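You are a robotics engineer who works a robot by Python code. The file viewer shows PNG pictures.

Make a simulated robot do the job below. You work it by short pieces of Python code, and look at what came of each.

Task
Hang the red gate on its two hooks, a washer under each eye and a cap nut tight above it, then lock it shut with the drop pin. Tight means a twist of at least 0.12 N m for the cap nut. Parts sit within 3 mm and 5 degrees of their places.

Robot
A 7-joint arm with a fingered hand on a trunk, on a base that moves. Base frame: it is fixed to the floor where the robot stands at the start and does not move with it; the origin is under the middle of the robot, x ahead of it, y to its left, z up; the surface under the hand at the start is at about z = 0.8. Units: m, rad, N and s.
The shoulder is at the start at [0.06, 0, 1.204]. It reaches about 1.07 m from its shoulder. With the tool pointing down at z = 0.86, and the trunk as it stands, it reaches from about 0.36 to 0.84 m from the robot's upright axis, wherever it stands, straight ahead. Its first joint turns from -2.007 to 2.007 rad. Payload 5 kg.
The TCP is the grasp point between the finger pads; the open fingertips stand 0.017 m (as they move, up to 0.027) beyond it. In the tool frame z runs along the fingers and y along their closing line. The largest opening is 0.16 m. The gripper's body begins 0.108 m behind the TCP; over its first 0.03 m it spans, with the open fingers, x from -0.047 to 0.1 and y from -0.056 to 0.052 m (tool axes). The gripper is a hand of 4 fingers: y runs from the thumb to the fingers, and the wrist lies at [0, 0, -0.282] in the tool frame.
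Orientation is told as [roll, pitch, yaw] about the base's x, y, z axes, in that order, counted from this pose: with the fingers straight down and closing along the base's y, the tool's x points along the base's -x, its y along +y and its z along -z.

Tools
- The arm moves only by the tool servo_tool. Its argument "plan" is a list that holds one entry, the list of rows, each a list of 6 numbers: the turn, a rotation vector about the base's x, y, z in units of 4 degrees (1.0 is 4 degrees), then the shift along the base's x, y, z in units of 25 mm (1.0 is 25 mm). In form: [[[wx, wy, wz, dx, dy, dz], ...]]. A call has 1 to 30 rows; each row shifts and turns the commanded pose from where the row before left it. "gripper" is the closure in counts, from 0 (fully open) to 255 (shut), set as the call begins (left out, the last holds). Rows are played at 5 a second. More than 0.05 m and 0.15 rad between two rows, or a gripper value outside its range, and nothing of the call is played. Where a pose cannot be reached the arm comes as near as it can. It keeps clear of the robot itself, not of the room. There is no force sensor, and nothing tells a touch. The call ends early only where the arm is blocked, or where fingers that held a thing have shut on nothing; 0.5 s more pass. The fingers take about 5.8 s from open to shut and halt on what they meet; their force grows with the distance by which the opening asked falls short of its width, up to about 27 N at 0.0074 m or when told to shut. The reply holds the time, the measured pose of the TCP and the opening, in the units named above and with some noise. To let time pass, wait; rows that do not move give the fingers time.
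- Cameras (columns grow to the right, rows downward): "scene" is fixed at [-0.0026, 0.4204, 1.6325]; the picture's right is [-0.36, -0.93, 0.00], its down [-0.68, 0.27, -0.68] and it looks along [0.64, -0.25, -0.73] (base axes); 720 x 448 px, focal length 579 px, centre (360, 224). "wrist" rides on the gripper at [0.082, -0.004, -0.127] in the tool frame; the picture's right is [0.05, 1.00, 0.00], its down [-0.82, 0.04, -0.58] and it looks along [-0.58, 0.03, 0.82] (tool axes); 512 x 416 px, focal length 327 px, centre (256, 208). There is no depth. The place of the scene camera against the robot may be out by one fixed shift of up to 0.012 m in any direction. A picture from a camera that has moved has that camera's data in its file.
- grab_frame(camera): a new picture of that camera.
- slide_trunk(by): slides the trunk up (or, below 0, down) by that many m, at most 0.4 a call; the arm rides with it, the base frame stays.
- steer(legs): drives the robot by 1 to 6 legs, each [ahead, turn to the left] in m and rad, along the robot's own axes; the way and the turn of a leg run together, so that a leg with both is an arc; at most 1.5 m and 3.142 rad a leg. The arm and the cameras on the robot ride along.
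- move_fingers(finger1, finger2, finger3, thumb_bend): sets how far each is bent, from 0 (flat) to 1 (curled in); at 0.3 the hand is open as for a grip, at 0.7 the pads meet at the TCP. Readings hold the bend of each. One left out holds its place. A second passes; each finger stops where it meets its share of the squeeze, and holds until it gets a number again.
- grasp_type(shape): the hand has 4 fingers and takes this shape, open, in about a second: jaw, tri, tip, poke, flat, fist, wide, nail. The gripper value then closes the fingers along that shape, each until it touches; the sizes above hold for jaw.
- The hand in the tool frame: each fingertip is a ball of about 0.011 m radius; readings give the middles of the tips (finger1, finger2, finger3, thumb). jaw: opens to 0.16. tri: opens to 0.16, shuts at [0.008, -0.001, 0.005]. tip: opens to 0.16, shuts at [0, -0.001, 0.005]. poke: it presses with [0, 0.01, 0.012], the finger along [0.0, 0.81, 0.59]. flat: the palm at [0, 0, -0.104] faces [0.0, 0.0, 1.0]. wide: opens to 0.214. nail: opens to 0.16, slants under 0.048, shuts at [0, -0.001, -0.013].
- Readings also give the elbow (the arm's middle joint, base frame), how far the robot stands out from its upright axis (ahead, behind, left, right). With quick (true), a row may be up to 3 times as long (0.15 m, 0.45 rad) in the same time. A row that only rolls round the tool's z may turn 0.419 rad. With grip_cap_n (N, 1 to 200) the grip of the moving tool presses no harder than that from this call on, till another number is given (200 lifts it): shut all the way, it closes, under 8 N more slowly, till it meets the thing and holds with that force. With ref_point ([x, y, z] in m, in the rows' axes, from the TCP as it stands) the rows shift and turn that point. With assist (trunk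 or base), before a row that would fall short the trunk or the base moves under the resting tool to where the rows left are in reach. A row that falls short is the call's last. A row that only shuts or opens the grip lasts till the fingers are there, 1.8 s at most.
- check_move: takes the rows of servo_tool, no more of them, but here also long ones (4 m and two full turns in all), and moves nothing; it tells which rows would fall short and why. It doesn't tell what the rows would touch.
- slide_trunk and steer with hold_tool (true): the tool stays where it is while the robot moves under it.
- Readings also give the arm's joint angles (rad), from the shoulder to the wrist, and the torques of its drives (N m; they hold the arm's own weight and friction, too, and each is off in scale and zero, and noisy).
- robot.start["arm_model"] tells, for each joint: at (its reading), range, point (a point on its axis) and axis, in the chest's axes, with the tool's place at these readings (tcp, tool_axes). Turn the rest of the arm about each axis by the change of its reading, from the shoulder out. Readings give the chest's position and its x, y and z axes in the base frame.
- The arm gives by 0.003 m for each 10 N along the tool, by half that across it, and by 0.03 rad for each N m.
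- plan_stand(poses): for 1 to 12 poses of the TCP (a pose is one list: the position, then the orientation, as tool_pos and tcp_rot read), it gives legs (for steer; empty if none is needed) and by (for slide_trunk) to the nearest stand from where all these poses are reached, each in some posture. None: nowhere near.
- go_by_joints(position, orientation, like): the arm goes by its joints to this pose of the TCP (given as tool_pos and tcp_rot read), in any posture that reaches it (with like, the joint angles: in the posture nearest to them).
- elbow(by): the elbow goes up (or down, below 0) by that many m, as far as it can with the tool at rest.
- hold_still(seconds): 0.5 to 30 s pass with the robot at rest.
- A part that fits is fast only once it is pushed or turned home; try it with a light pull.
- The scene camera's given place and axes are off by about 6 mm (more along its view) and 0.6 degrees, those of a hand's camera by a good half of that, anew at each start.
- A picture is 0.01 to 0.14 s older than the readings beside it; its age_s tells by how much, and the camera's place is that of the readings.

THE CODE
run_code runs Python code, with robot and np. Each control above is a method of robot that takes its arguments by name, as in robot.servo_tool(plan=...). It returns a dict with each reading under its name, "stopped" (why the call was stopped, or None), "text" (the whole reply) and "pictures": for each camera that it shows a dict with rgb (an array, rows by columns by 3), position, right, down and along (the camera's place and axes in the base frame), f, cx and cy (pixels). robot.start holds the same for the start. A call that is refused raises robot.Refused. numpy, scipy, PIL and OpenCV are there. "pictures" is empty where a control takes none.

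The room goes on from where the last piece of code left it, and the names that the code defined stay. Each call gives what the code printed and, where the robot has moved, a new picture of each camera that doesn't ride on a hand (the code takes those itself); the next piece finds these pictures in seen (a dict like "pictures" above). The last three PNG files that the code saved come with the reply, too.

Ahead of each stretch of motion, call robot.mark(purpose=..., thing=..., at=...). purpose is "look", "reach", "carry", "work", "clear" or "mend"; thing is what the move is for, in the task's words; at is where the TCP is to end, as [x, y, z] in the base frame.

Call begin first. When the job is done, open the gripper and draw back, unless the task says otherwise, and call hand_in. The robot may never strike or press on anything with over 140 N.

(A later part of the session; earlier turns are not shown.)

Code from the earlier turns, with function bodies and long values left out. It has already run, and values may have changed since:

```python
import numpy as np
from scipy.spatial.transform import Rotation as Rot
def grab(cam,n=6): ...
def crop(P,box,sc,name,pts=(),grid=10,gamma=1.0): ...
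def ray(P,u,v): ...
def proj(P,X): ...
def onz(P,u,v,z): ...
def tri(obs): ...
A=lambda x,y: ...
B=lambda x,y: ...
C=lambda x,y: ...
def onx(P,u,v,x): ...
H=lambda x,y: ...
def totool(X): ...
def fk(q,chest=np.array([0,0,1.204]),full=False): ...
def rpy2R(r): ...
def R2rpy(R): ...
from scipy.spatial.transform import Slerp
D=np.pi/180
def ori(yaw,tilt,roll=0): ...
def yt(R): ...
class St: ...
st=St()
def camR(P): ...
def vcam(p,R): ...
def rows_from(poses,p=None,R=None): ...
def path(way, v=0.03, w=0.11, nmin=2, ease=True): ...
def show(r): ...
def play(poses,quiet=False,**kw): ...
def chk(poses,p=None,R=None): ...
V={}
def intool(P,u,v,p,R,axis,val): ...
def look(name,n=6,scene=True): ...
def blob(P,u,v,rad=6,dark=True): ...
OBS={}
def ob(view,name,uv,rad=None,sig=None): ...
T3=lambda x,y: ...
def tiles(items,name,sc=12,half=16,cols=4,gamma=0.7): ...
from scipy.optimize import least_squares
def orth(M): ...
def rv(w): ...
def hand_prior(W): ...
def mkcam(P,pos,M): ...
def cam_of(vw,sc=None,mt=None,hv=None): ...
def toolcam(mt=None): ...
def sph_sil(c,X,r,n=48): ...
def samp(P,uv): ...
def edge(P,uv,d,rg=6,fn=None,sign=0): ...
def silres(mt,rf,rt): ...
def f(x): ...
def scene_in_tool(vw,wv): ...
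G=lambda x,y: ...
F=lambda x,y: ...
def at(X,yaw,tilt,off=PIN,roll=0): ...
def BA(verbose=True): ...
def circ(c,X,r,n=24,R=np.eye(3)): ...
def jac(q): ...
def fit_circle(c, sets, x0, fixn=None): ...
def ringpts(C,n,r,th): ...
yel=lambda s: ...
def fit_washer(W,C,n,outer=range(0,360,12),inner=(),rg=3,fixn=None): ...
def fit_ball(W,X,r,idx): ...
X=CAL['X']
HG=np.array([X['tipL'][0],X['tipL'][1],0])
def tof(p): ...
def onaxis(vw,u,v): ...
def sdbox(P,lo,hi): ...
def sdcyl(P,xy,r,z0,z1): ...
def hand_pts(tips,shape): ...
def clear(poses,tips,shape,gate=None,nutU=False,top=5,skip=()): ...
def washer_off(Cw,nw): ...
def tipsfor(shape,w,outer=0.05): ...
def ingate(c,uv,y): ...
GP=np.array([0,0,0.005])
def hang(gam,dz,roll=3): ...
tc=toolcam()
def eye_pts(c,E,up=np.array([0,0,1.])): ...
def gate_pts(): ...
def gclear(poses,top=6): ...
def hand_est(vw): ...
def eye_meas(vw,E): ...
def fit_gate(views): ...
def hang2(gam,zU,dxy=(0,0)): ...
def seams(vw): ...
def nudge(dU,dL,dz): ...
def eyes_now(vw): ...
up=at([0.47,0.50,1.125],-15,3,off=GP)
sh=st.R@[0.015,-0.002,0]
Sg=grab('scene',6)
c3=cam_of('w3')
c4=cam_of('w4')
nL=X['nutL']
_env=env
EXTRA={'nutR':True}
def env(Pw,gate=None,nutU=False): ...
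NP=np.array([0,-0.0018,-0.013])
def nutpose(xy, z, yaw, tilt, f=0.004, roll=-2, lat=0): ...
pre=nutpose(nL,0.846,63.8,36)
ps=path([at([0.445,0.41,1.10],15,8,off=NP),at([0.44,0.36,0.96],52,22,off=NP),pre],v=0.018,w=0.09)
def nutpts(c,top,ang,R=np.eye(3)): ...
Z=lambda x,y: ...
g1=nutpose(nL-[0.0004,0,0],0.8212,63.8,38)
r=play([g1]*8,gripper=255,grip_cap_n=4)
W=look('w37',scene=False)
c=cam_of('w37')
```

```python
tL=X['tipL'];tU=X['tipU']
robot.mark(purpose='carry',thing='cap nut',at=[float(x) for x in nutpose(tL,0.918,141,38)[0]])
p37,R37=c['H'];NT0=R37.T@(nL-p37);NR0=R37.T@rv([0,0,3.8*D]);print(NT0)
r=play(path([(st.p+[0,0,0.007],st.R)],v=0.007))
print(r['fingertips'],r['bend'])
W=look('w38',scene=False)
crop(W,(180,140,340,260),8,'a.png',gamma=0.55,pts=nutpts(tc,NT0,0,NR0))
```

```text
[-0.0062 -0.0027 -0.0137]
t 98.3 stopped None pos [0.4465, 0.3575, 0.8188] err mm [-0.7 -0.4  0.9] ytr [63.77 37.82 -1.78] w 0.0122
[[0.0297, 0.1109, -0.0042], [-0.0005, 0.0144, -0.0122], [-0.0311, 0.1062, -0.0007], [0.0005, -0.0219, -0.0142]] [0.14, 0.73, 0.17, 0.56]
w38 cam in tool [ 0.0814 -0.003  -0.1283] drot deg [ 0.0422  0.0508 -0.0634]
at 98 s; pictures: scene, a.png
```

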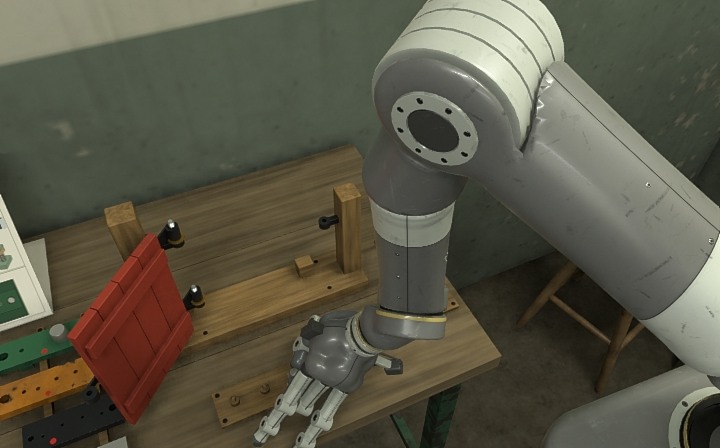

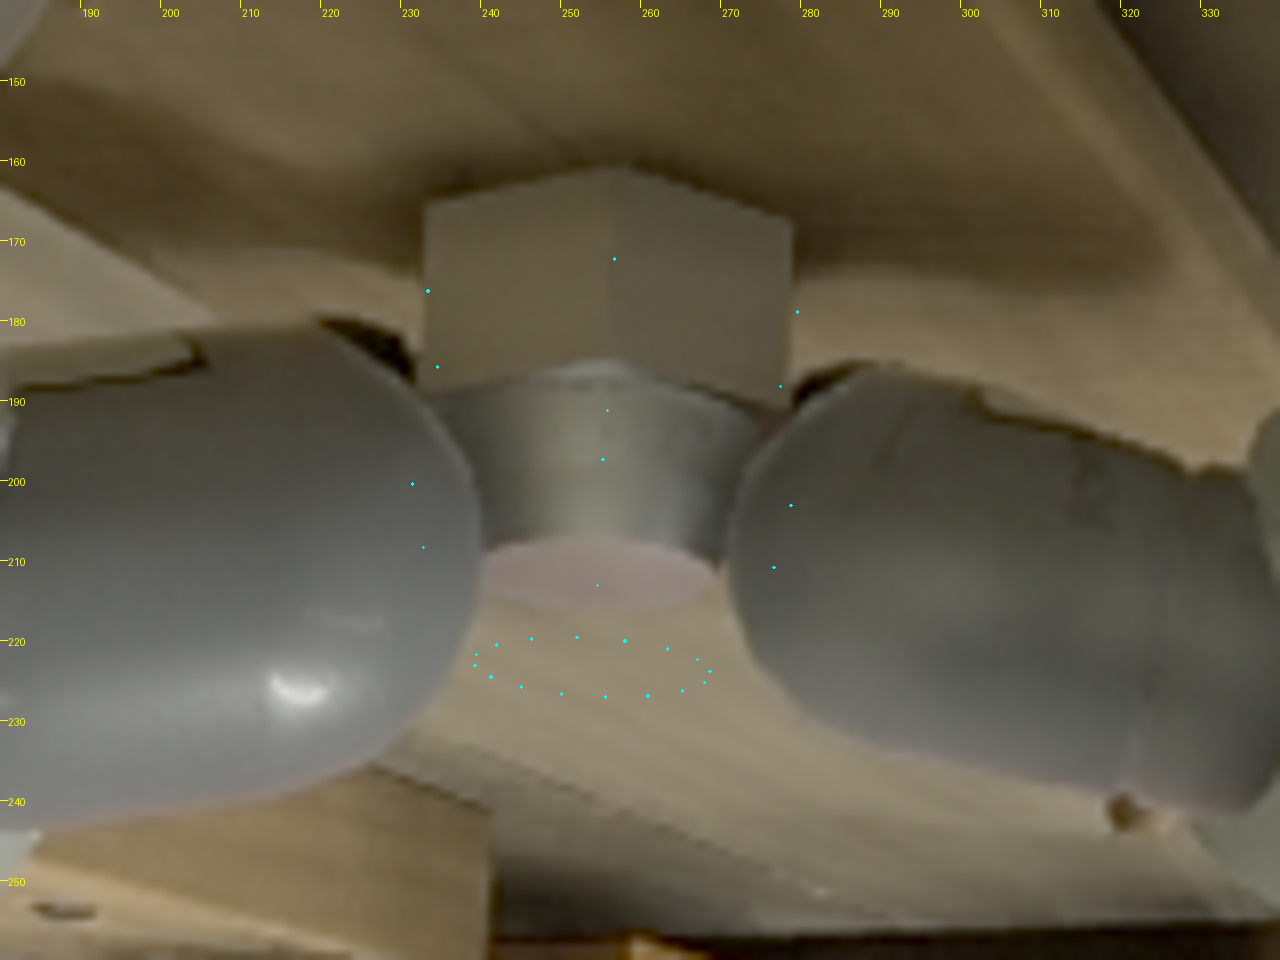

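```python
r=play(path([(st.p+[0,0,0.006],st.R)],v=0.007))
print(r['fingertips'],r['bend'])
W=look('w39',scene=False)
NT1=NT0-NR0[:,2]*0.0052
crop(W,(180,120,340,240),8,'a.png',gamma=0.55,pts=nutpts(tc,NT1,0,NR0))
```

```text
t 99.9 stopped None pos [0.4468, 0.3589, 0.8236] err mm [-0.4  1.  -0.3] ytr [63.54 37.82 -1.72] w 0.011
[[0.0299, 0.1103, -0.0041], [-0.0007, 0.0137, -0.0114], [-0.0304, 0.1085, -0.0032], [-0.0003, -0.0207, -0.0141]] [0.15, 0.73, 0.15, 0.56]
w39 cam in tool [ 0.0814 -0.0045 -0.1297] drot deg [-0.1478 -0.0252 -0.1125]
at 100 s; pictures: scene, a.png
```

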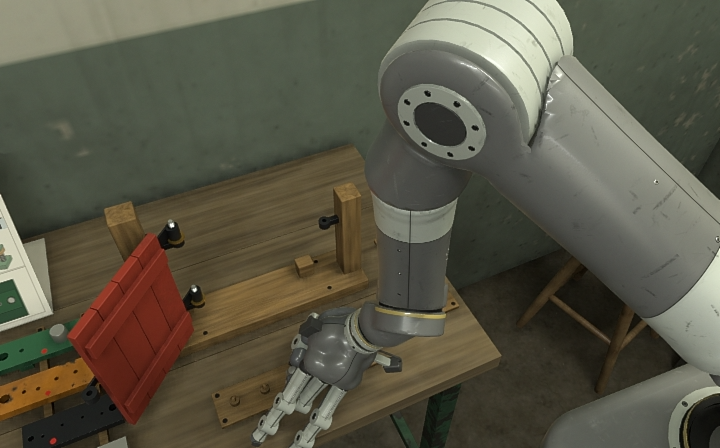

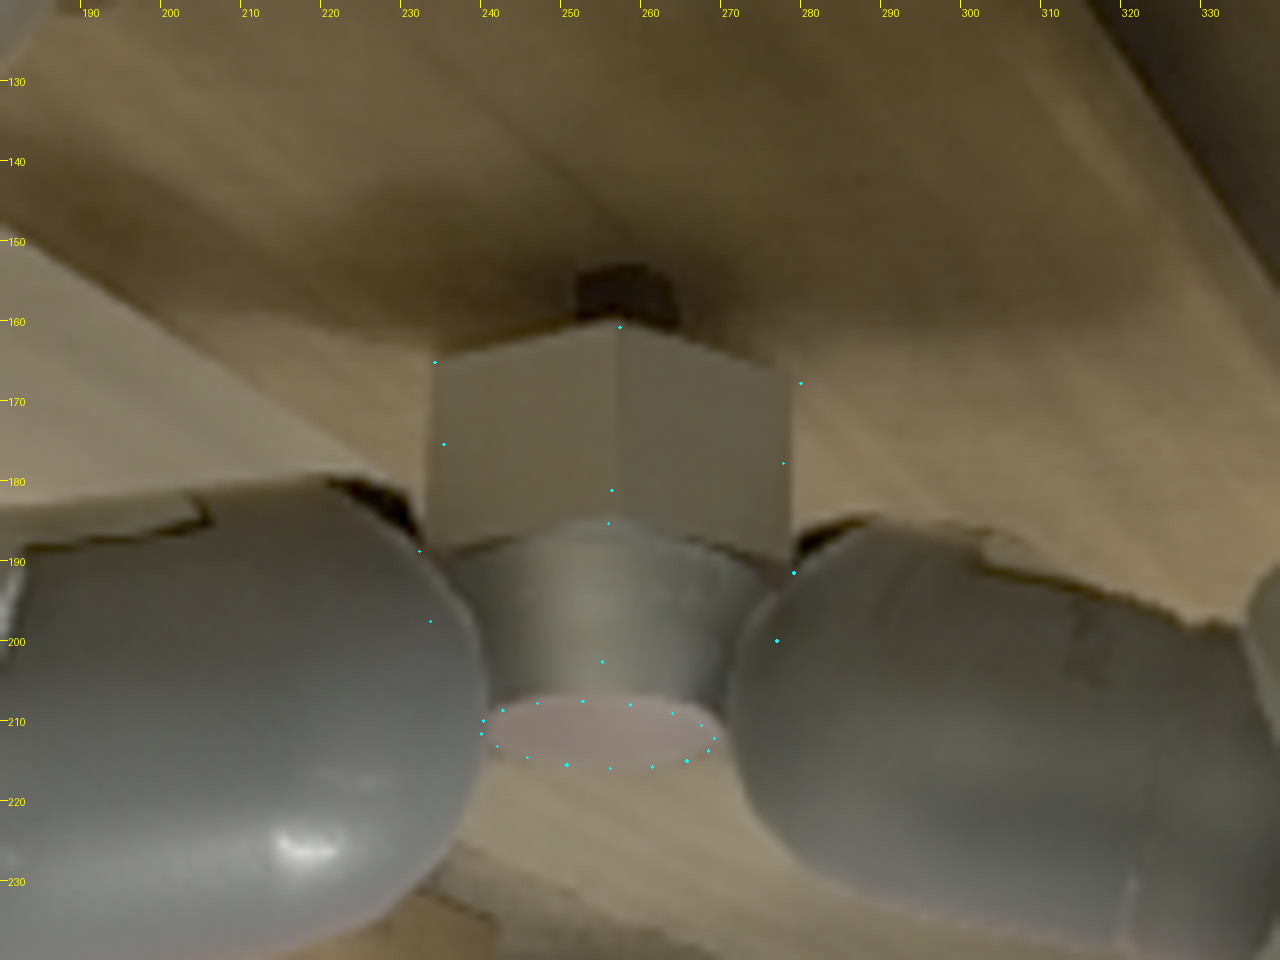

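```python
ND=dict(R=0.01135,h1=0.008,h=0.019,rt=0.0065)
def nut_curves(top,R,nd,near):
    # near: index of the corner nearest the camera
    cor=lambda k,dz:top+R@np.array([nd['R']*np.cos(60*k*D),nd['R']*np.sin(60*k*D),-dz])
    seg=lambda a,b,s0=.15,s1=.85,n=6:np.array([a+(b-a)*s for s in np.linspace(s0,s1,n)])
    cv={}
    for sg in(-1,1):
        cv['bot%d'%sg]=seg(cor(near,nd['h']),cor(near+sg,nd['h']))
        cv['side%d'%sg]=seg(cor(near+sg,nd['h']),cor(near+sg,nd['h1']),.1,.6)
    cv['mid']=seg(cor(near,nd['h']),cor(near,nd['h1']),.2,.8,3)
    th=np.linspace(0,2*np.pi,25)[:-1]+near*60*D
    cv['top']=top+np.c_[nd['rt']*np.cos(th),nd['rt']*np.sin(th),0*th]@R.T
    return cv
def fit_nut(W,top,R,free_dims=False,prior=(0.003,6*D),skip=(),rg=2.5):
    tc=toolcam();top0,Rr0=np.array(top),np.array(R)
    near=int(np.argmax([(R@[np.cos(60*k*D),np.sin(60*k*D),0])@(tc['position']-top) for k in range(6)]))
    def un(x):
        nd=dict(ND)
        if free_dims: nd['R']+=x[6];nd['rt']+=x[7];nd['h']+=x[8]
        return top0+x[:3],rv(x[3:6])@Rr0,nd
    x=np.zeros(9 if free_dims else 6)
    for it in range(3):
        E={}
        for k,cv in nut_curves(*un(x),near).items():
            if k in skip: continue
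            uv=proj(tc,cv);T=(np.roll(uv,-1,0)-np.roll(uv,1,0)) if k=='top' else np.gradient(uv,axis=0);N=np.c_[T[:,1],-T[:,0]];N/=np.linalg.norm(N,axis=1)[:,None]
            e=[edge(W,a,n,rg if it==0 else 1.5) for a,n in zip(uv,N)];E[k]=(np.array([a for a,g in e]),N,np.clip(np.array([g for a,g in e])/12,0.1,1))
        def f(x):
            cv=nut_curves(*un(x),near);return np.concatenate([((proj(tc,cv[k])-e)*N).sum(1)*w/0.25 for k,(e,N,w) in E.items()]+[x[:3]/prior[0],x[3:6]/prior[1]])
        s=least_squares(f,x,x_scale=1e-3,loss='cauchy',f_scale=1.5);x=s.x
    t,Rn,nd=un(x);print('nut top in tool',t,'axis',Rn[:,2],'tilt %.1f roll %.1f'%(np.arctan2(-Rn[0,2],-Rn[2,2])/D,np.arcsin(Rn[1,2])/D),'bottom',t-Rn[:,2]*nd['h'],'rms %.2f'%(np.std(s.fun)*.25),nd if free_dims else '')
    return t,Rn,np.concatenate([e for e,N,w in E.values()]),nd
p,R=cam_of('w36')['H']
t,Rn,e36,nd=fit_nut(V['w36'],R.T@(nL-p),R.T@rv([0,0,3.8*D]),True,(0.0003,0.5*D))
t,Rn,e37,nd2=fit_nut(V['w37'],NT0,NR0,True,(0.0004,1*D))
ND.update({k:(nd[k]+nd2[k])/2 for k in nd})
fit_nut(V['w37'],NT0,NR0)
t,Rn,e38,_=fit_nut(V['w38'],NT1,NR0)
NT,NR,e39,_=fit_nut(V['w39'],NT1,NR0)
tiles([('w36',(263,150),40,e36),('w37',(256,200),40,e37),('w38',(256,190),40,e38),('w39',(256,190),40,e39)],'a.png',sc=5,half=40)
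```

```text
nut top in tool [0.0087 0.0004 0.0056] axis [-0.5853 -0.0329 -0.8101] tilt 35.8 roll -1.9 bottom [0.0199 0.0011 0.0211] rms 0.12 {'R': np.float64(0.01147386486039653), 'h1': 0.008, 'h': np.float64(0.019178127055232533), 'rt': np.float64(0.0064421548086895574)}
nut top in tool [-0.0063 -0.0028 -0.0138] axis [-0.6062 -0.0545 -0.7935] tilt 37.4 roll -3.1 bottom [ 0.0052 -0.0018  0.0013] rms 0.17 {'R': np.float64(0.011562640684999986), 'h1': 0.008, 'h': np.float64(0.019045589812799715), 'rt': np.float64(0.006372880010525184)}
nut top in tool [-0.0063 -0.0029 -0.0138] axis [-0.6061 -0.0547 -0.7935] tilt 37.4 roll -3.1 bottom [ 0.0053 -0.0018  0.0013] rms 0.17 
nut top in tool [-0.003  -0.0027 -0.0097] axis [-0.5738  0.0024 -0.819 ] tilt 35.0 roll 0.1 bottom [ 0.008  -0.0028  0.0059] rms 0.13 
nut top in tool [-0.0031 -0.0023 -0.0091] axis [-0.5839  0.0191 -0.8116] tilt 35.7 roll 1.1 bottom [ 0.0081 -0.0027  0.0064] rms 0.14
at 100 s; pictures: a.png
```

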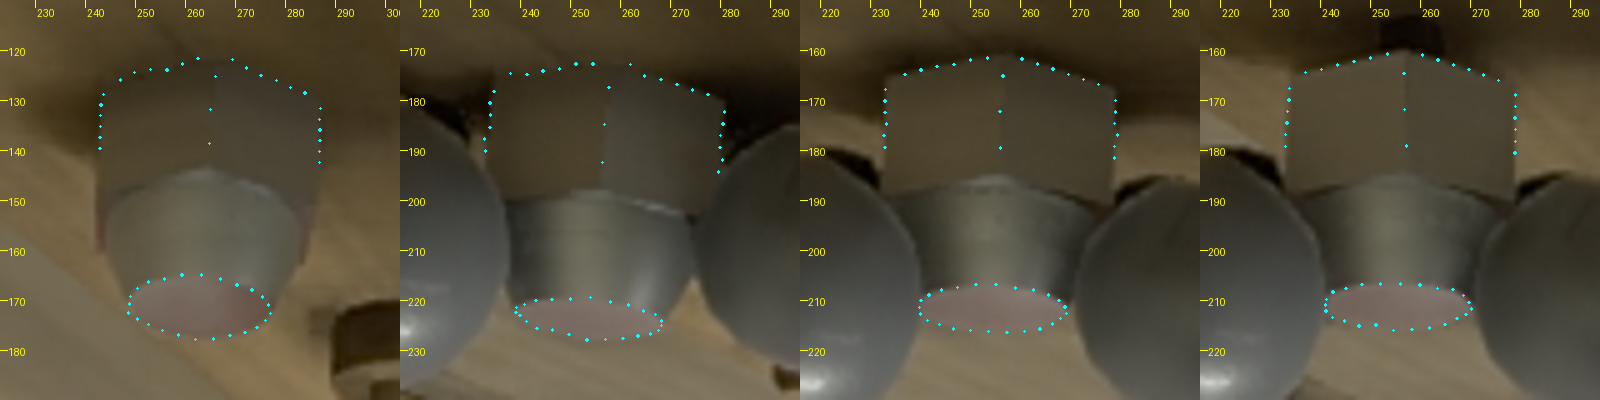

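```python
def nut_params():
    return NT-NR[:,2]*ND['h'],np.arctan2(-NR[0,2],-NR[2,2])/D,np.arcsin(NR[1,2])/D
NB,ntilt,nroll=nut_params()
def nb(Xp,yaw): return at(Xp,yaw,ntilt,off=NB,roll=nroll)
b0=st.p+st.R@NB
way=[(st.p+[0,0,0.014],st.R),nb([0.475,0.372,0.87],68),nb([0.545,0.41,0.91],76),nb([0.592,0.45,0.925],83)]
ps=path(way,v=0.016,w=0.07)
print(len(ps),clear(ps,W['tips'],'nail',gate=134,top=7))
for y in(80,95,110,125,141,146):
    print(y,clear([nb(tL+[0,0,dz],y) for dz in(0.012,0,-0.009)],W['tips'],'nail',gate=134,top=6))
print(chk(ps))
r=play(ps[:6])
W=look('w40',scene=False)
NT,NR,e,_=fit_nut(W,NT,NR)
crop(W,(180,120,340,240),6,'a.png',gamma=0.55,pts=e)
```

```text
16 table:1.8(f1.2@0) gate:20.7(f2.kn@15) tray:21.2(f2.2@0) droppin:22.2(body@0) eyeU:24.8(body@15) nutR:25.8(f4.kn@0) pinL:28.4(f4.2@15)
80 gate:3.4(f2.kn@0) pinL:4.7(f2.2@2) eyeU:4.9(box@2) eyeL:10.6(f2.2@2) pinU:12.2(box@1) hookU:12.6(body@2)
95 pinL:4.7(f2.2@2) eyeU:4.9(box@2) eyeL:10.6(f2.2@2) pinU:12.2(box@1) hookU:12.6(body@2) gate:13.7(f2.kn@0)
110 pinL:4.7(f2.2@2) eyeU:4.9(box@2) eyeL:10.6(f2.2@2) pinU:12.2(box@1) hookU:12.6(body@2) strap:13.8(f4.2@2)
125 pinL:4.7(f2.2@2) eyeU:4.9(box@2) eyeL:10.6(f2.2@2) pinU:12.2(box@1) strap:12.5(f4.2@2) hookU:12.6(body@2)
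141 post:4.0(f4.kn@0) pinL:4.7(f2.2@2) eyeU:4.9(box@2) eyeL:10.6(f2.2@2) strap:11.7(f4.2@2) pinU:12.2(box@1)
146 post:0.4(f4.kn@0) pinL:4.7(f2.2@2) eyeU:4.9(box@2) eyeL:10.6(f2.2@2) strap:11.5(f4.2@2) pinU:12.2(box@1)
every row is in reach
fingertips at the last pose, as now bent (base frame): [[0.478, 0.439, 0.923], [0.576, 0.448, 0.944], [0.485, 0.488, 0.957], [0.61, 0.443, 0.946]]
t 102.3 stopped None pos [0.482, 0.3811, 0.8864] err mm [ 0.4  1.  -0.5] ytr [68.7  35.75  0.8 ] w 0.011
w40 cam in tool [ 0.0835 -0.0033 -0.1282] drot deg [-0.1493  0.0912 -0.1593]
nut top in tool [-0.003  -0.0023 -0.0092] axis [-0.5683  0.0224 -0.8225] tilt 34.6 roll 1.3 bottom [ 0.0078 -0.0028  0.0065] rms 0.13
at 102 s; pictures: scene, a.png
```

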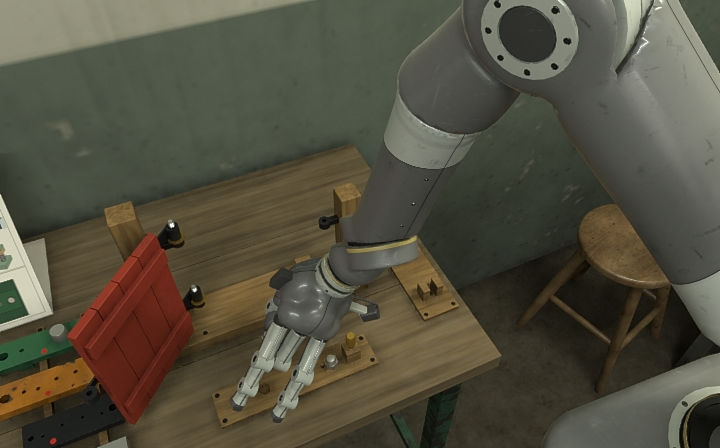

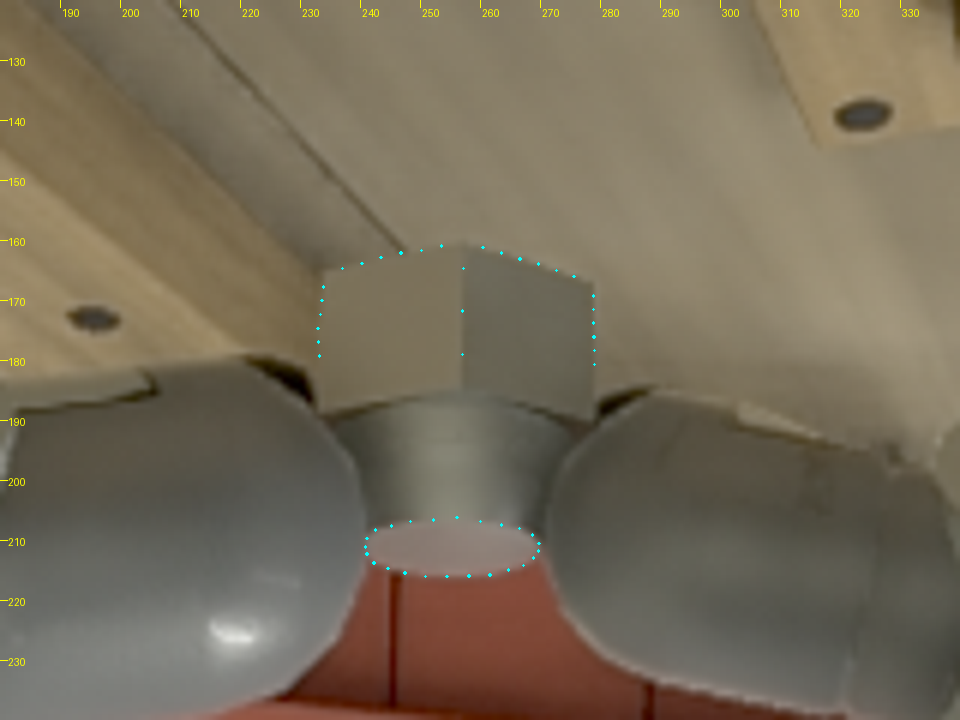

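```python
NB,ntilt,nroll=nut_params();ntilt=35.7
ps=path([nb([0.548,0.412,0.91],76),nb(tL+[-0.002,-0.008,0.014],90)],v=0.016,w=0.07)
print(len(ps),clear(ps,W['tips'],'nail',gate=134,top=4))
r=play(ps)
W=look('w41',scene=False);c=cam_of('w41')
crop(W,(150,40,400,260),5,'a.png',gamma=0.55,pts=[proj(c,X[k]) for k in X])
ps=path([nb(tL+[0,-0.001,0.011],112),nb(tL+[0,0,0.009],139)],v=0.01,w=0.09)
print(len(ps),clear(ps,W['tips'],'nail',gate=134,top=4));print(chk(ps))
```

```text
11 eyeU:18.3(body@10) gate:18.7(f2.kn@10) pinU:23.8(box@10) pinL:25.2(f4.2@9)
t 105.0 stopped None pos [0.594, 0.4576, 0.9331] err mm [-1.2 -0.8  0.2] ytr [89.73 35.92  1.43] w 0.011
w41 cam in tool [ 0.0803 -0.0046 -0.1279] drot deg [ 0.0007  0.1939 -0.0799]
12 post:5.5(f4.kn@11) eyeU:10.3(body@11) pinU:14.5(box@11) gate:19.2(f2.kn@0)
every row is in reach
fingertips at the last pose, as now bent (base frame): [[0.546, 0.362, 0.917], [0.592, 0.449, 0.937], [0.508, 0.395, 0.95], [0.616, 0.474, 0.939]]
at 105 s; pictures: scene, a.png
```

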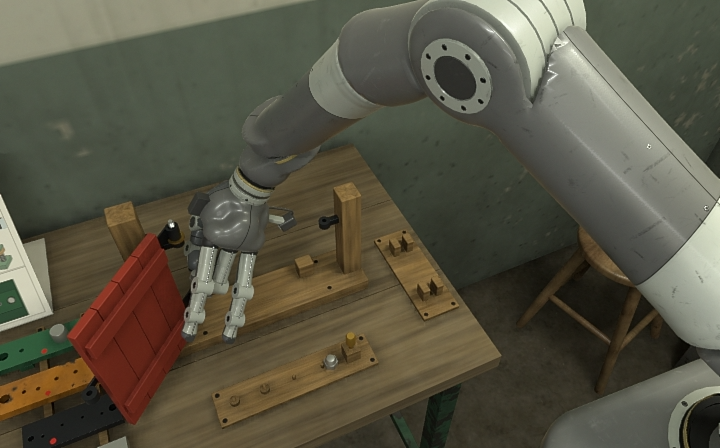

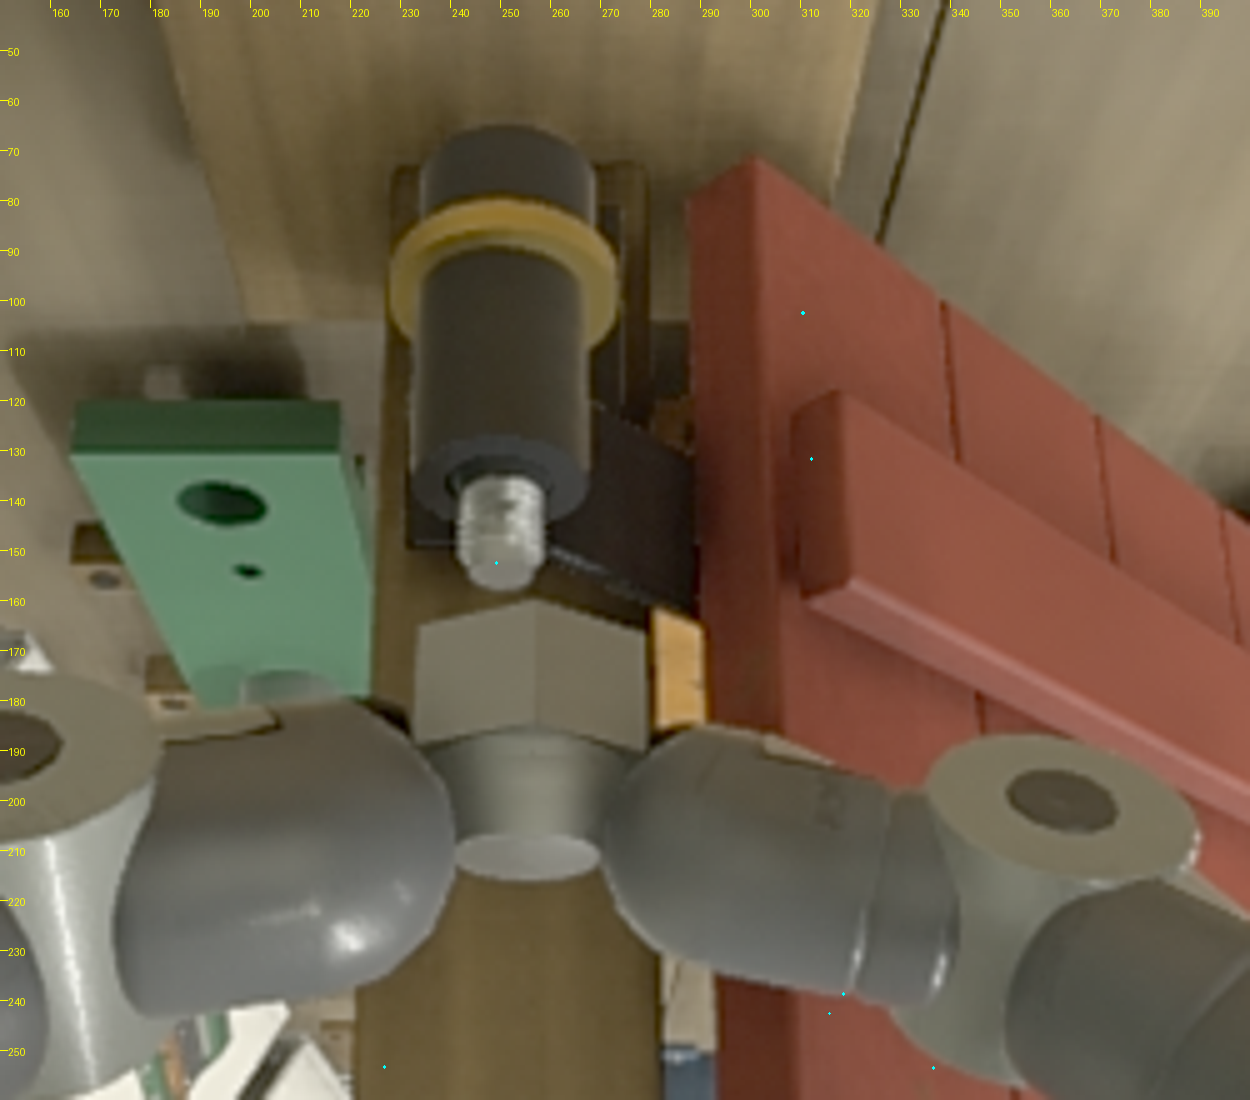

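```python
ob('w41','tipL',(150+502/5,40+568/5),sig=0.4)
r=play(ps);print(r['joint angles'],r['chest position'],r['joint torques'])
W=look('w42',scene=False);c=cam_of('w42')
NT,NR,e,_=fit_nut(W,NT,NR)
crop(W,(170,70,350,240),7,'a.png',gamma=0.55,pts=[proj(c,tL)]+list(circ(c,[tL[0],tL[1],0.8735],0.0095))+list(circ(c,tL,0.0032,10))+[proj(tc,NB)])
```

```text
t 107.8 stopped None pos [0.5962, 0.4632, 0.9278] err mm [ 0.  -0.4 -0.1] ytr [138.94  35.52   1.2 ] w 0.011
[-0.524, 1.262, -0.07, 0.738, -1.969, -1.742, -0.012] [-0.0002, 0.001, 1.2043] [-0.81, -35.79, 0.04, -10.79, 1.14, 0.06, 0.24]
w42 cam in tool [ 0.0798 -0.0034 -0.1275] drot deg [-0.11    0.1026 -0.0157]
nut top in tool [-0.0026 -0.0023 -0.0097] axis [-0.5555  0.0253 -0.8312] tilt 33.8 roll 1.4 bottom [ 0.008  -0.0028  0.0061] rms 0.14
at 108 s; pictures: scene, a.png
```

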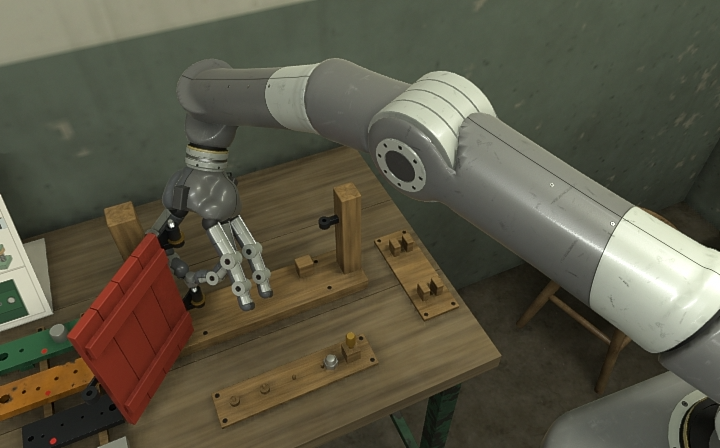

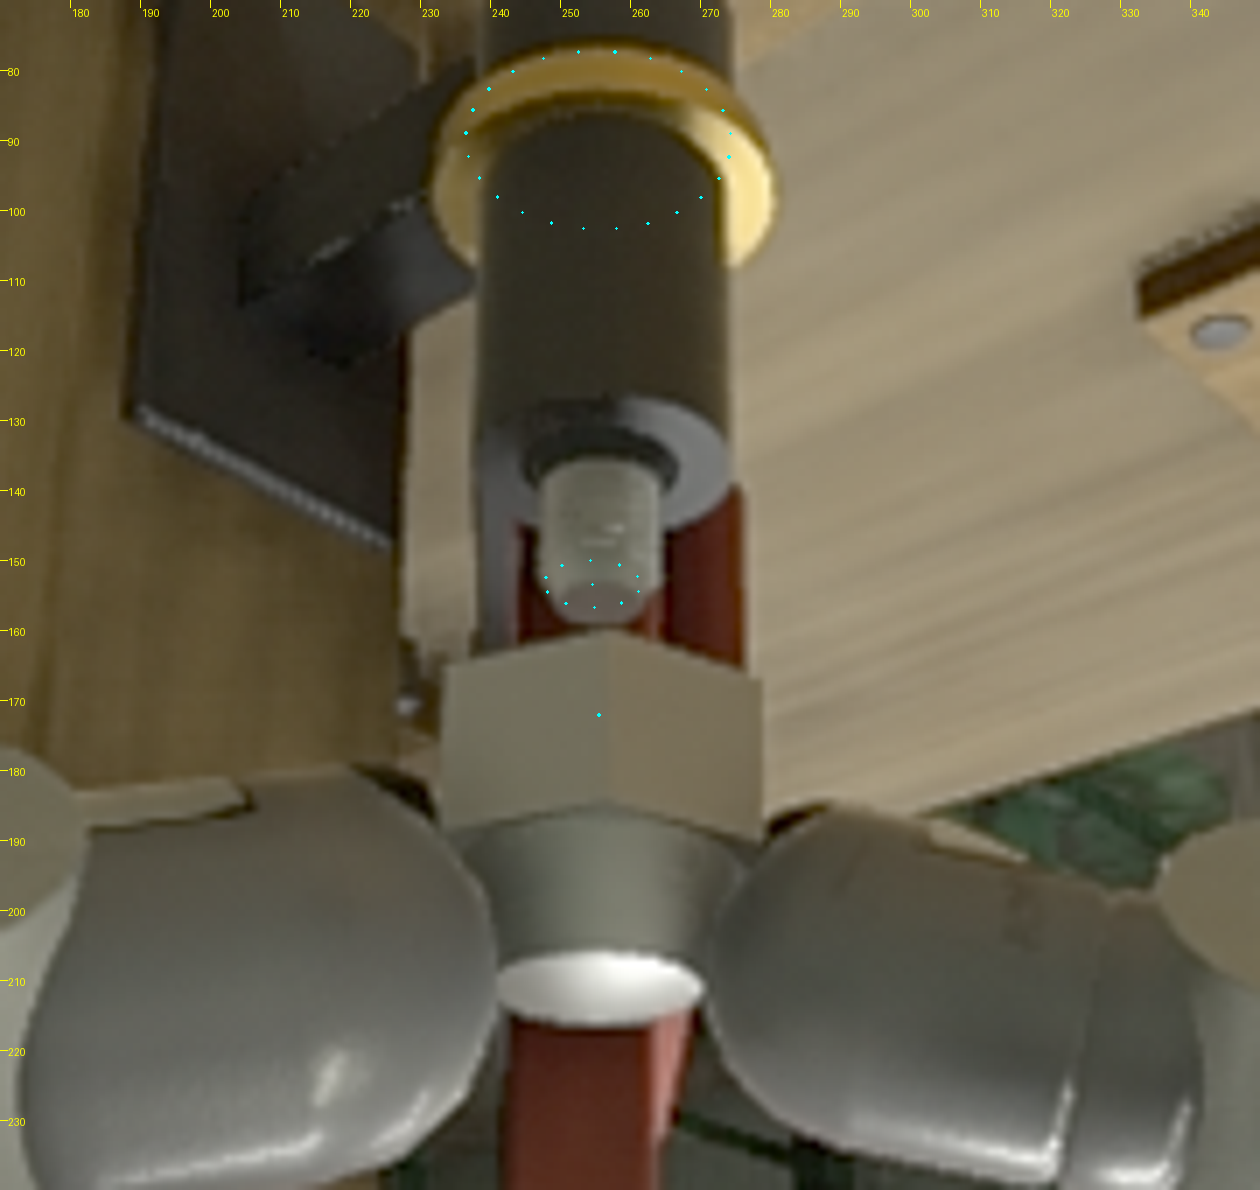

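```python
def width_at(W,v0,v1,uL,uR,fn=None):
    out=[]
    for v in np.arange(v0,v1+.1,1):
        a=edge(W,np.array([uL,v]),np.array([-1.,0]),2,fn,-1 if fn else 0)[0][0];b=edge(W,np.array([uR,v]),np.array([1.,0]),2,fn,-1 if fn else 0)[0][0];out.append((a,b))
    return np.array(out)
def washer_dist(vw,v,uL,uR):
    o=width_at(V[vw],v-1,v+1,uL,uR).mean(0);a=ray(tc,o[0],v)[1];b=ray(tc,o[1],v)[1];ang=np.arccos(a@b)/2;m=(a+b)/np.linalg.norm(a+b)
    Ct=tc['position']+m*0.012/np.sin(ang);pc,Rc=V[vw]['cmd'];Rh=cam_of(vw)['H'][1]
    print(vw,o,'washer by cmd pose',(pc+Rh@Ct-HG)*1e3)
washer_dist('w19',176,231.9,285.3);washer_dist('w41',98,227.8,274);washer_dist('w42',98,231.2,280.7)
for vw,uv in(('w15',OBS[('w15','tipL')][0]),('w19',OBS[('w19','tipL')][0]),('w41',OBS[('w41','tipL')][0]),('w42',(255.6,156.0))):
    pc,Rc=V[vw]['cmd'];Rh=cam_of(vw)['H'][1];cc=mkcam(tc,pc+Rh@tc['position'],Rh@camR(tc));print(vw,uv-proj(cc,tL),(cam_of(vw)['H'][0]-pc)*1e3)
def fkerr(l):
    rr=l[2];pp,RR=fk(np.array(rr['joint angles']),np.zeros(3));Cx=np.array(rr['chest axes']).T;return np.round((Cx@pp+rr['chest position']-l[0])*1e3,1)
print([fkerr(l) for l in st.log[-6:]])
```

```text
w19 [231.7667 285.1   ] washer by cmd pose [ -0.5236  -1.0407 875.9719]
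w41 [228.1 273.8] washer by cmd pose [  0.4653  -0.1353 876.4535]
w42 [231.9 280.2] washer by cmd pose [  0.3749  -0.0168 877.3967]
w15 [ 2.0793 -0.7783] [0.9765 0.4244 0.1605]
w19 [ 1.5712 -0.5104] [ 0.5518 -0.641   0.4076]
w41 [-0.5774  0.4017] [-0.8397 -0.4506  0.5492]
w42 [-0.1854  1.3171] [-0.7037 -0.1401  0.3638]
[array([-1.1,  1.2,  1.3]), array([-1.9,  1.2,  0.8]), array([-0.9,  2.3,  0.5]), array([ 0.2,  0.8, -0.7]), array([-1.4,  0.6, -0.1]), array([-1. ,  0.6, -0.1])]
at 108 s; pictures: none, as the robot has not moved
```

```python
NB,_,nroll=nut_params();ntilt=35.2
r=play(path([nb(tL+[0.0002,0,0.002],139),nb(tL+[0.0002,0,-0.002],139)],v=0.003));print(r['joint torques'])
def nutlook(name,fname='a.png',box=(200,100,320,250),sc=7,fit=True):
    global NT,NR
    W=look(name,scene=False);pc,Rc=W['cmd'];Rh=cam_of(name)['H'][1];cc=mkcam(tc,pc+Rh@tc['position'],Rh@camR(tc));e=[]
    if fit:
        NT,NR,e,_=fit_nut(W,NT,NR);print('nut bottom world',(pc+Rh@(NT-NR[:,2]*ND['h'])-HG)*1e3,'axis',Rh@NR[:,2])
    crop(W,box,sc,fname,gamma=0.55,pts=list(e)+list(circ(cc,[tL[0],tL[1],0.8765],0.012)))
    return W
W=nutlook('w43')
```

```text
t 109.3 stopped None pos [0.5959, 0.465, 0.9182] err mm [-0.1  1.2  1.5] ytr [138.88  35.47   1.32] w 0.011
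[-1.17, -36.29, 0.1, -11.45, 1.26, 0.35, 0.2]
w43 cam in tool [ 0.0829 -0.0031 -0.127 ] drot deg [ 0.0739 -0.0167  0.0466]
nut top in tool [-0.0019 -0.0019 -0.0087] axis [-0.5664  0.0262 -0.8237] tilt 34.5 roll 1.5 bottom [ 0.0089 -0.0024  0.007 ] rms 0.16 
nut bottom world [  0.0682  -0.4466 905.7355] axis [ 0.0078 -0.0169  0.9998]
at 109 s; pictures: scene, a.png
```

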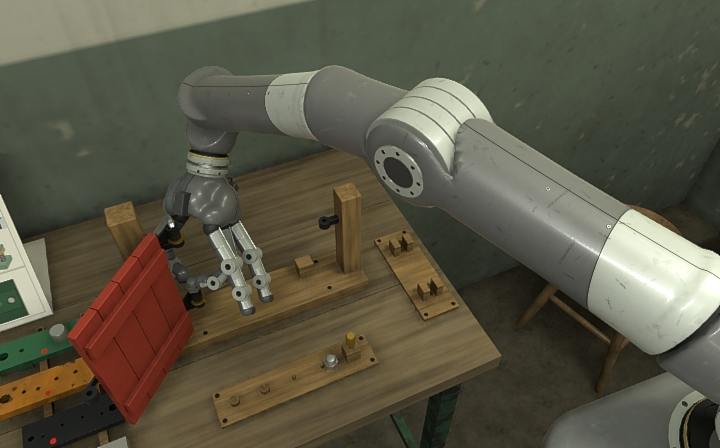

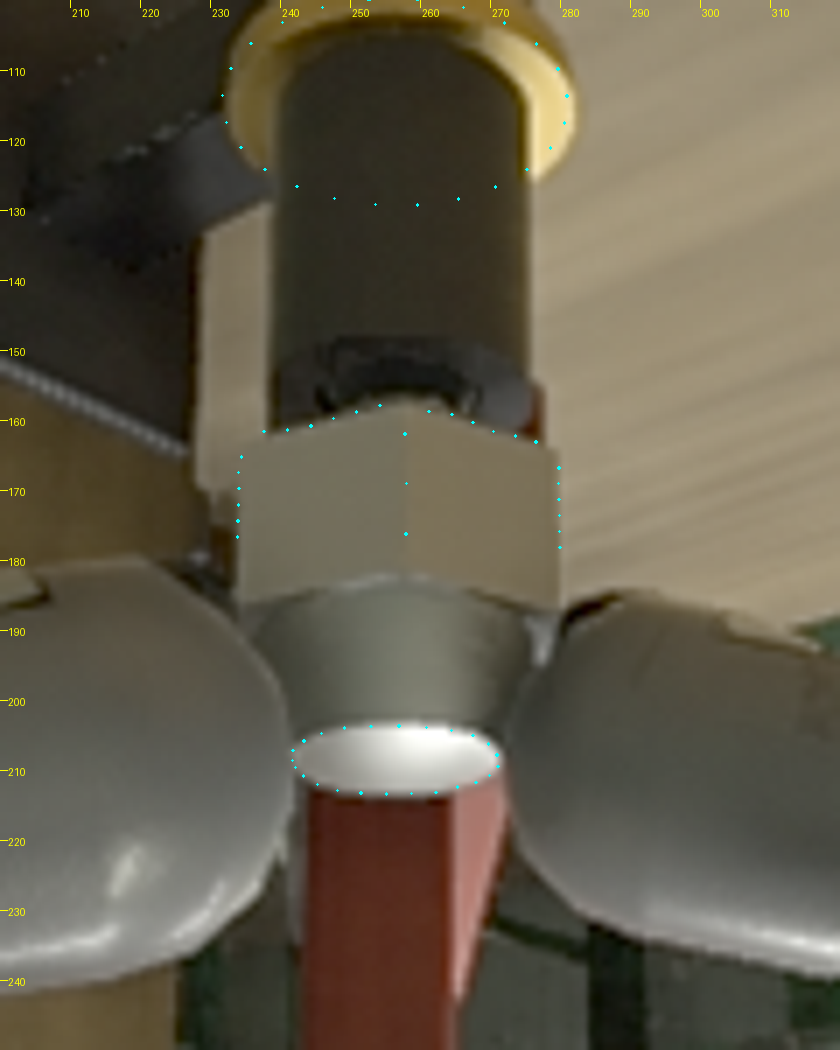

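```python
def arc(y0,y1,z0,z1,n,fn):
    sp=np.ones(n);sp[0]=sp[-1]=0.55;s=np.cumsum(sp)/sp.sum();return [fn(z0+(z1-z0)*k,y0+(y1-y0)*k) for k in s]
fnL=lambda z,y:nb([tL[0],tL[1],z],y)
ps=arc(139,80,0.9062,0.9050,9,fnL)
robot.mark(purpose='work',thing='cap nut',at=[float(x) for x in ps[-1][0]])
print(clear(ps,W['tips'],'nail',gate=134,top=4,skip=('pinL',)))
r=play(ps,grip_cap_n=8);print(r['joint angles'],r['joint torques'],r['fingertips'])
W=nutlook('w44')
```

```text
gate:3.6(f2.kn@8) eyeU:6.1(box@8) post:7.8(f4.kn@0) pinU:10.8(box@1)
t 111.6 stopped None pos [0.5968, 0.4673, 0.9163] err mm [-0.9  0.1  1.6] ytr [79.93 35.07  1.38] w 0.0104
[-0.681, 0.874, -0.197, 1.592, -1.698, -0.735, -0.096] [-0.64, -26.99, -2.88, -7.01, 0.27, -0.1, 0.24] [[0.0296, 0.0996, 0.0021], [0.0008, 0.0134, -0.012], [-0.0295, 0.1002, 0.0017], [-0.0007, -0.0217, -0.013]]
w44 cam in tool [ 0.0823 -0.004  -0.1274] drot deg [ 0.1151  0.0268 -0.0139]
nut top in tool [-0.0022 -0.0029 -0.0096] axis [-0.5611  0.0221 -0.8275] tilt 34.1 roll 1.3 bottom [ 0.0085 -0.0033  0.0062] rms 0.27 
nut bottom world [  0.3947  -0.5148 904.656 ] axis [-0.0059 -0.0153  0.9999]
at 112 s; pictures: scene, a.png
```

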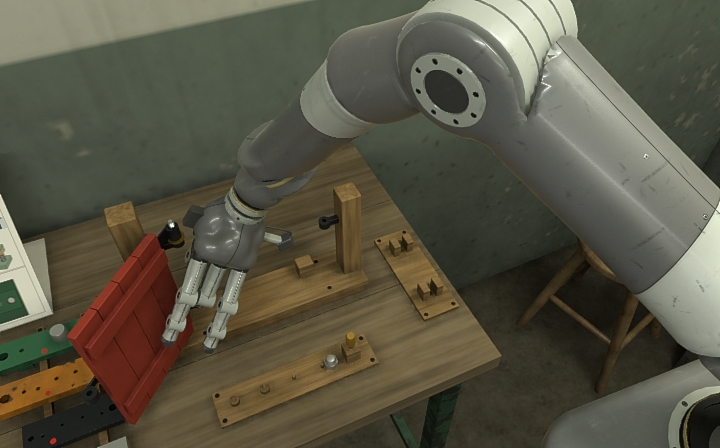

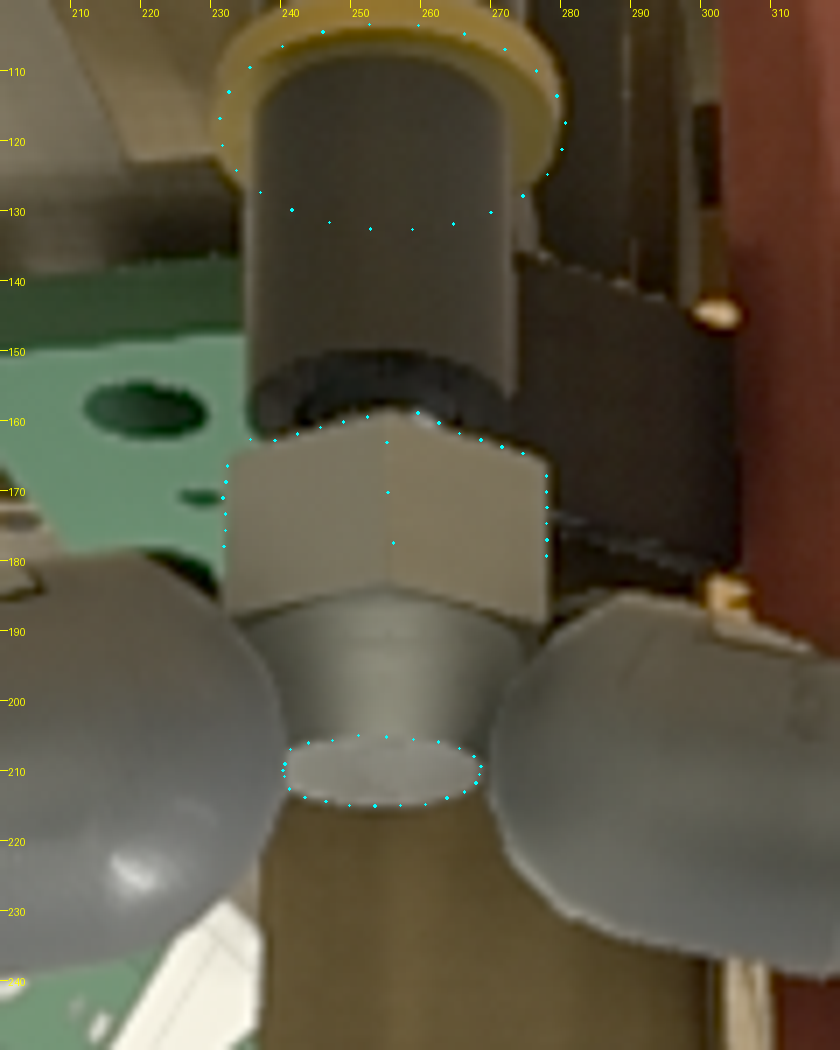

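```python
NP=np.array([0,-0.0018,-0.013])
TL=41
fnS=lambda z,y:nutpose(tL,z,y,TL,f=0.002,roll=1)
zb=0.9045
for y in(80,140):
    print(y,clear([fnS(zb+.009,y),fnS(0.899+.0095,y)],tipsfor('nail',0.028,0.02),'nail',gate=134,top=5,skip=('pinL',)),'|',clear([fnS(zb+.009,y),fnS(0.899+.0095,y)],tipsfor('nail',0.016,0.2),'nail',gate=134,top=5,skip=('pinL',)))
def blend(a,b,k): return (a[0]+(b[0]-a[0])*k,Slerp([0,1],Rot.from_matrix([a[1],b[1]]))(k).as_matrix())
n=8;sp=np.ones(n);sp[0]=sp[-1]=0.7;ss=np.minimum(np.cumsum(sp)/sp.sum(),1)
ps=[blend(fnL(0.905,80+60*k),fnS(zb+.009,80+60*k),k) for k in ss]
print(clear(ps,tipsfor('nail',0.028,0.02),'nail',gate=134,top=4,skip=('pinL',)),max(np.linalg.norm(x[:3]) for x in rows_from(ps))*4*D)
r=play([(st.p,st.R)]+ps,gripper=208);print(r['joint angles'])
W=nutlook('w45',fit=False,box=(190,100,330,260))
```

```text
80 gate:3.6(f2.2@0) eyeL:3.7(f4.2@1) strap:12.0(f2.2@1) eyeU:13.9(box@0) hookU:18.9(body@0) | eyeL:-0.4(f4.2@1) gate:2.9(f3.2@0) strap:7.7(f4.2@1) eyeU:13.9(box@0) hookU:18.9(body@0)
140 eyeL:3.7(f4.2@1) strap:4.9(f4.2@1) post:5.4(f4.2@0) eyeU:13.9(box@0) hookL:14.1(f4.2@1) | eyeL:-0.4(f4.2@1) strap:0.7(f4.2@1) post:3.4(f4.kn@0) eyeU:13.9(box@0) hookL:16.7(f4.2@1)
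post:5.4(f4.2@7) eyeU:5.9(box@0) eyeL:7.2(f4.2@7) strap:8.3(f4.2@7) 0.14152311666834674
t 114.9 stopped None pos [0.5932, 0.4676, 0.9037] err mm [-0.3  1.1 -0. ] ytr [140.03  40.91   0.69] w 0.0291
[-0.483, 1.375, -0.016, 0.614, -1.909, -1.822, 0.007]
w45 cam in tool [ 0.0806 -0.0036 -0.1278] drot deg [-0.1902  0.1151 -0.008 ]
at 115 s; pictures: scene, a.png
```

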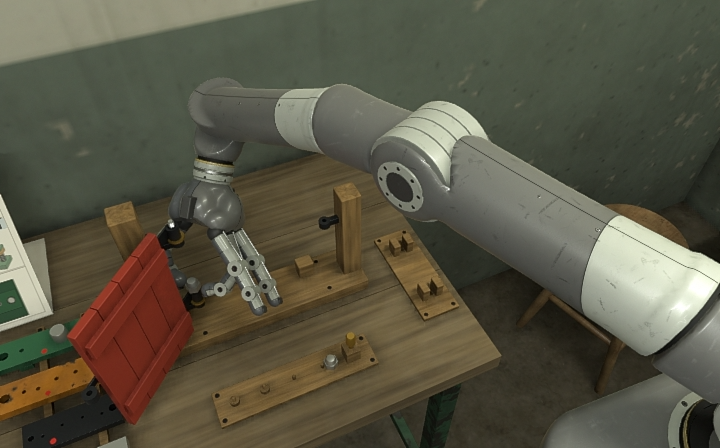

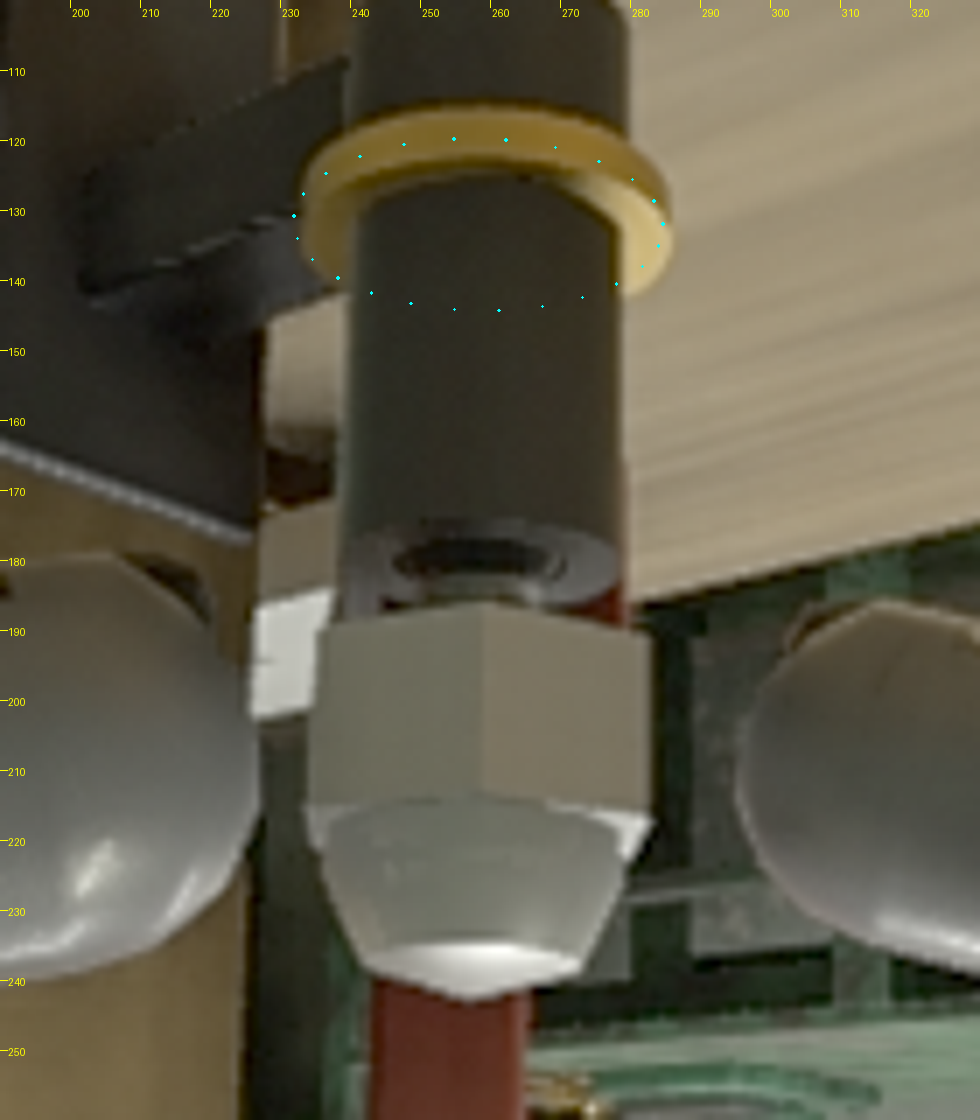

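```python
def nut_state(vw,xy,zguess,yaw,zw):
    # height of the nut's bottom above the washer's top, and its lag against the hand's yaw
    W=V[vw];pc,Rc=W['cmd'];Rh=cam_of(vw)['H'][1];cc=mkcam(tc,pc+Rh@tc['position'],Rh@camR(tc))
    dirn=np.array([np.cos(yaw*D),np.sin(yaw*D),0])
    uv=proj(cc,np.r_[xy[:2],zw-0.003]-0.012*dirn);ve=np.mean([edge(W,uv+[du,1],np.array([0,1.]),3.5,yel,1)[0][1] for du in(-2,0,2)])
    dv=ve-uv[1];pxmm=np.linalg.norm(proj(cc,np.r_[xy[:2],zw-0.002]-0.012*dirn)-uv);dz=dv/pxmm*1e-3
    import io,contextlib
    with contextlib.redirect_stdout(io.StringIO()):
        t,Rn,e,_=fit_nut(W,Rh.T@(np.r_[xy[:2],zguess+dz+ND['h']]-pc),Rh.T@rv([0,0,yaw*D]),prior=(0.0012,5*D),rg=3)
    b=pc+Rh@(t-Rn[:,2]*ND['h']);x=Rh@Rn[:,0];ang=np.arctan2(x[1],x[0])/D
    print(vw,'nut bottom z %.4f'%(b[2]-dz),'xy',np.round((b-HG)[:2]*1e3,1),'angle-yaw %.1f'%((ang-yaw+30)%60-30),'dz %.1f'%(dz*1e3))
    W['e']=e;return b[2]-dz,(ang-yaw+30)%60-30
nut_state('w43',tL,0.905,139,0.8765);nut_state('w44',tL,0.9045,80,0.8765)
zb,a=nut_state('w45',tL,0.9045,140,0.8765)
cnt=[45]
def nxt(): cnt[0]+=1;return 'w%d'%cnt[0]
def stroke(fn,z,y0,y1,cap,dz=-0.0004,n=8):
    ps=arc(y0,y1,z,z+dz,n,fn);r=play([(st.p,st.R)]+ps,gripper=255,grip_cap_n=cap);print(r['fingertips'],r['joint torques']);v=nxt();look(v,n=4,scene=False);return v
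def back(fn,z,y0,y1,n=8):
    ps=arc(y0,y1,z,z,n,fn);r=play([(st.p,st.R)]+ps,gripper=208);v=nxt();look(v,n=4,scene=False);return v
v1=stroke(fnS,zb+.009,140,80,12);nut_state(v1,tL,zb,80,0.8765)
v2=back(fnS,zb+.0086,80,140);zb,a=nut_state(v2,tL,zb-.0004,140,0.8765)
tiles([(v,(258,200),55,V[v]['e']) for v in(v1,v2)],'a.png',sc=6,half=55,cols=2,gamma=0.55)
```

```text
w43 nut bottom z 0.9050 xy [ 0.2 -0.5] angle-yaw -0.3 dz 0.8
w44 nut bottom z 0.9046 xy [ 0.3 -0.4] angle-yaw -0.2 dz 0.0
w45 nut bottom z 0.9047 xy [-0.8 -0.3] angle-yaw 1.8 dz 1.0
t 117.9 stopped None pos [0.5989, 0.4716, 0.9038] err mm [-0.   1.   0.2] ytr [79.64 40.74  0.69] w 0.0138
[[0.03, 0.0953, 0.0043], [-0.0001, 0.0161, -0.0123], [-0.0299, 0.0946, 0.0046], [0.0007, -0.0211, -0.0138]] [-1.08, -28.45, -0.74, -7.27, 0.42, -0.71, 0.26]
w46 cam in tool [ 0.0831 -0.0041 -0.1282] drot deg [-0.1236 -0.0842 -0.0329]
w46 nut bottom z 0.9042 xy [0.1 0.6] angle-yaw 3.7 dz 1.2
t 121.0 stopped None pos [0.593, 0.4671, 0.9038] err mm [-0.5  0.6  0.2] ytr [140.09  40.79   0.8 ] w 0.0291
w47 cam in tool [ 0.0808 -0.0035 -0.1278] drot deg [-0.0542  0.1421 -0.0524]
w47 nut bottom z 0.9043 xy [-0.8  0.5] angle-yaw 0.9 dz 0.7
at 121 s; pictures: scene, a.png
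```

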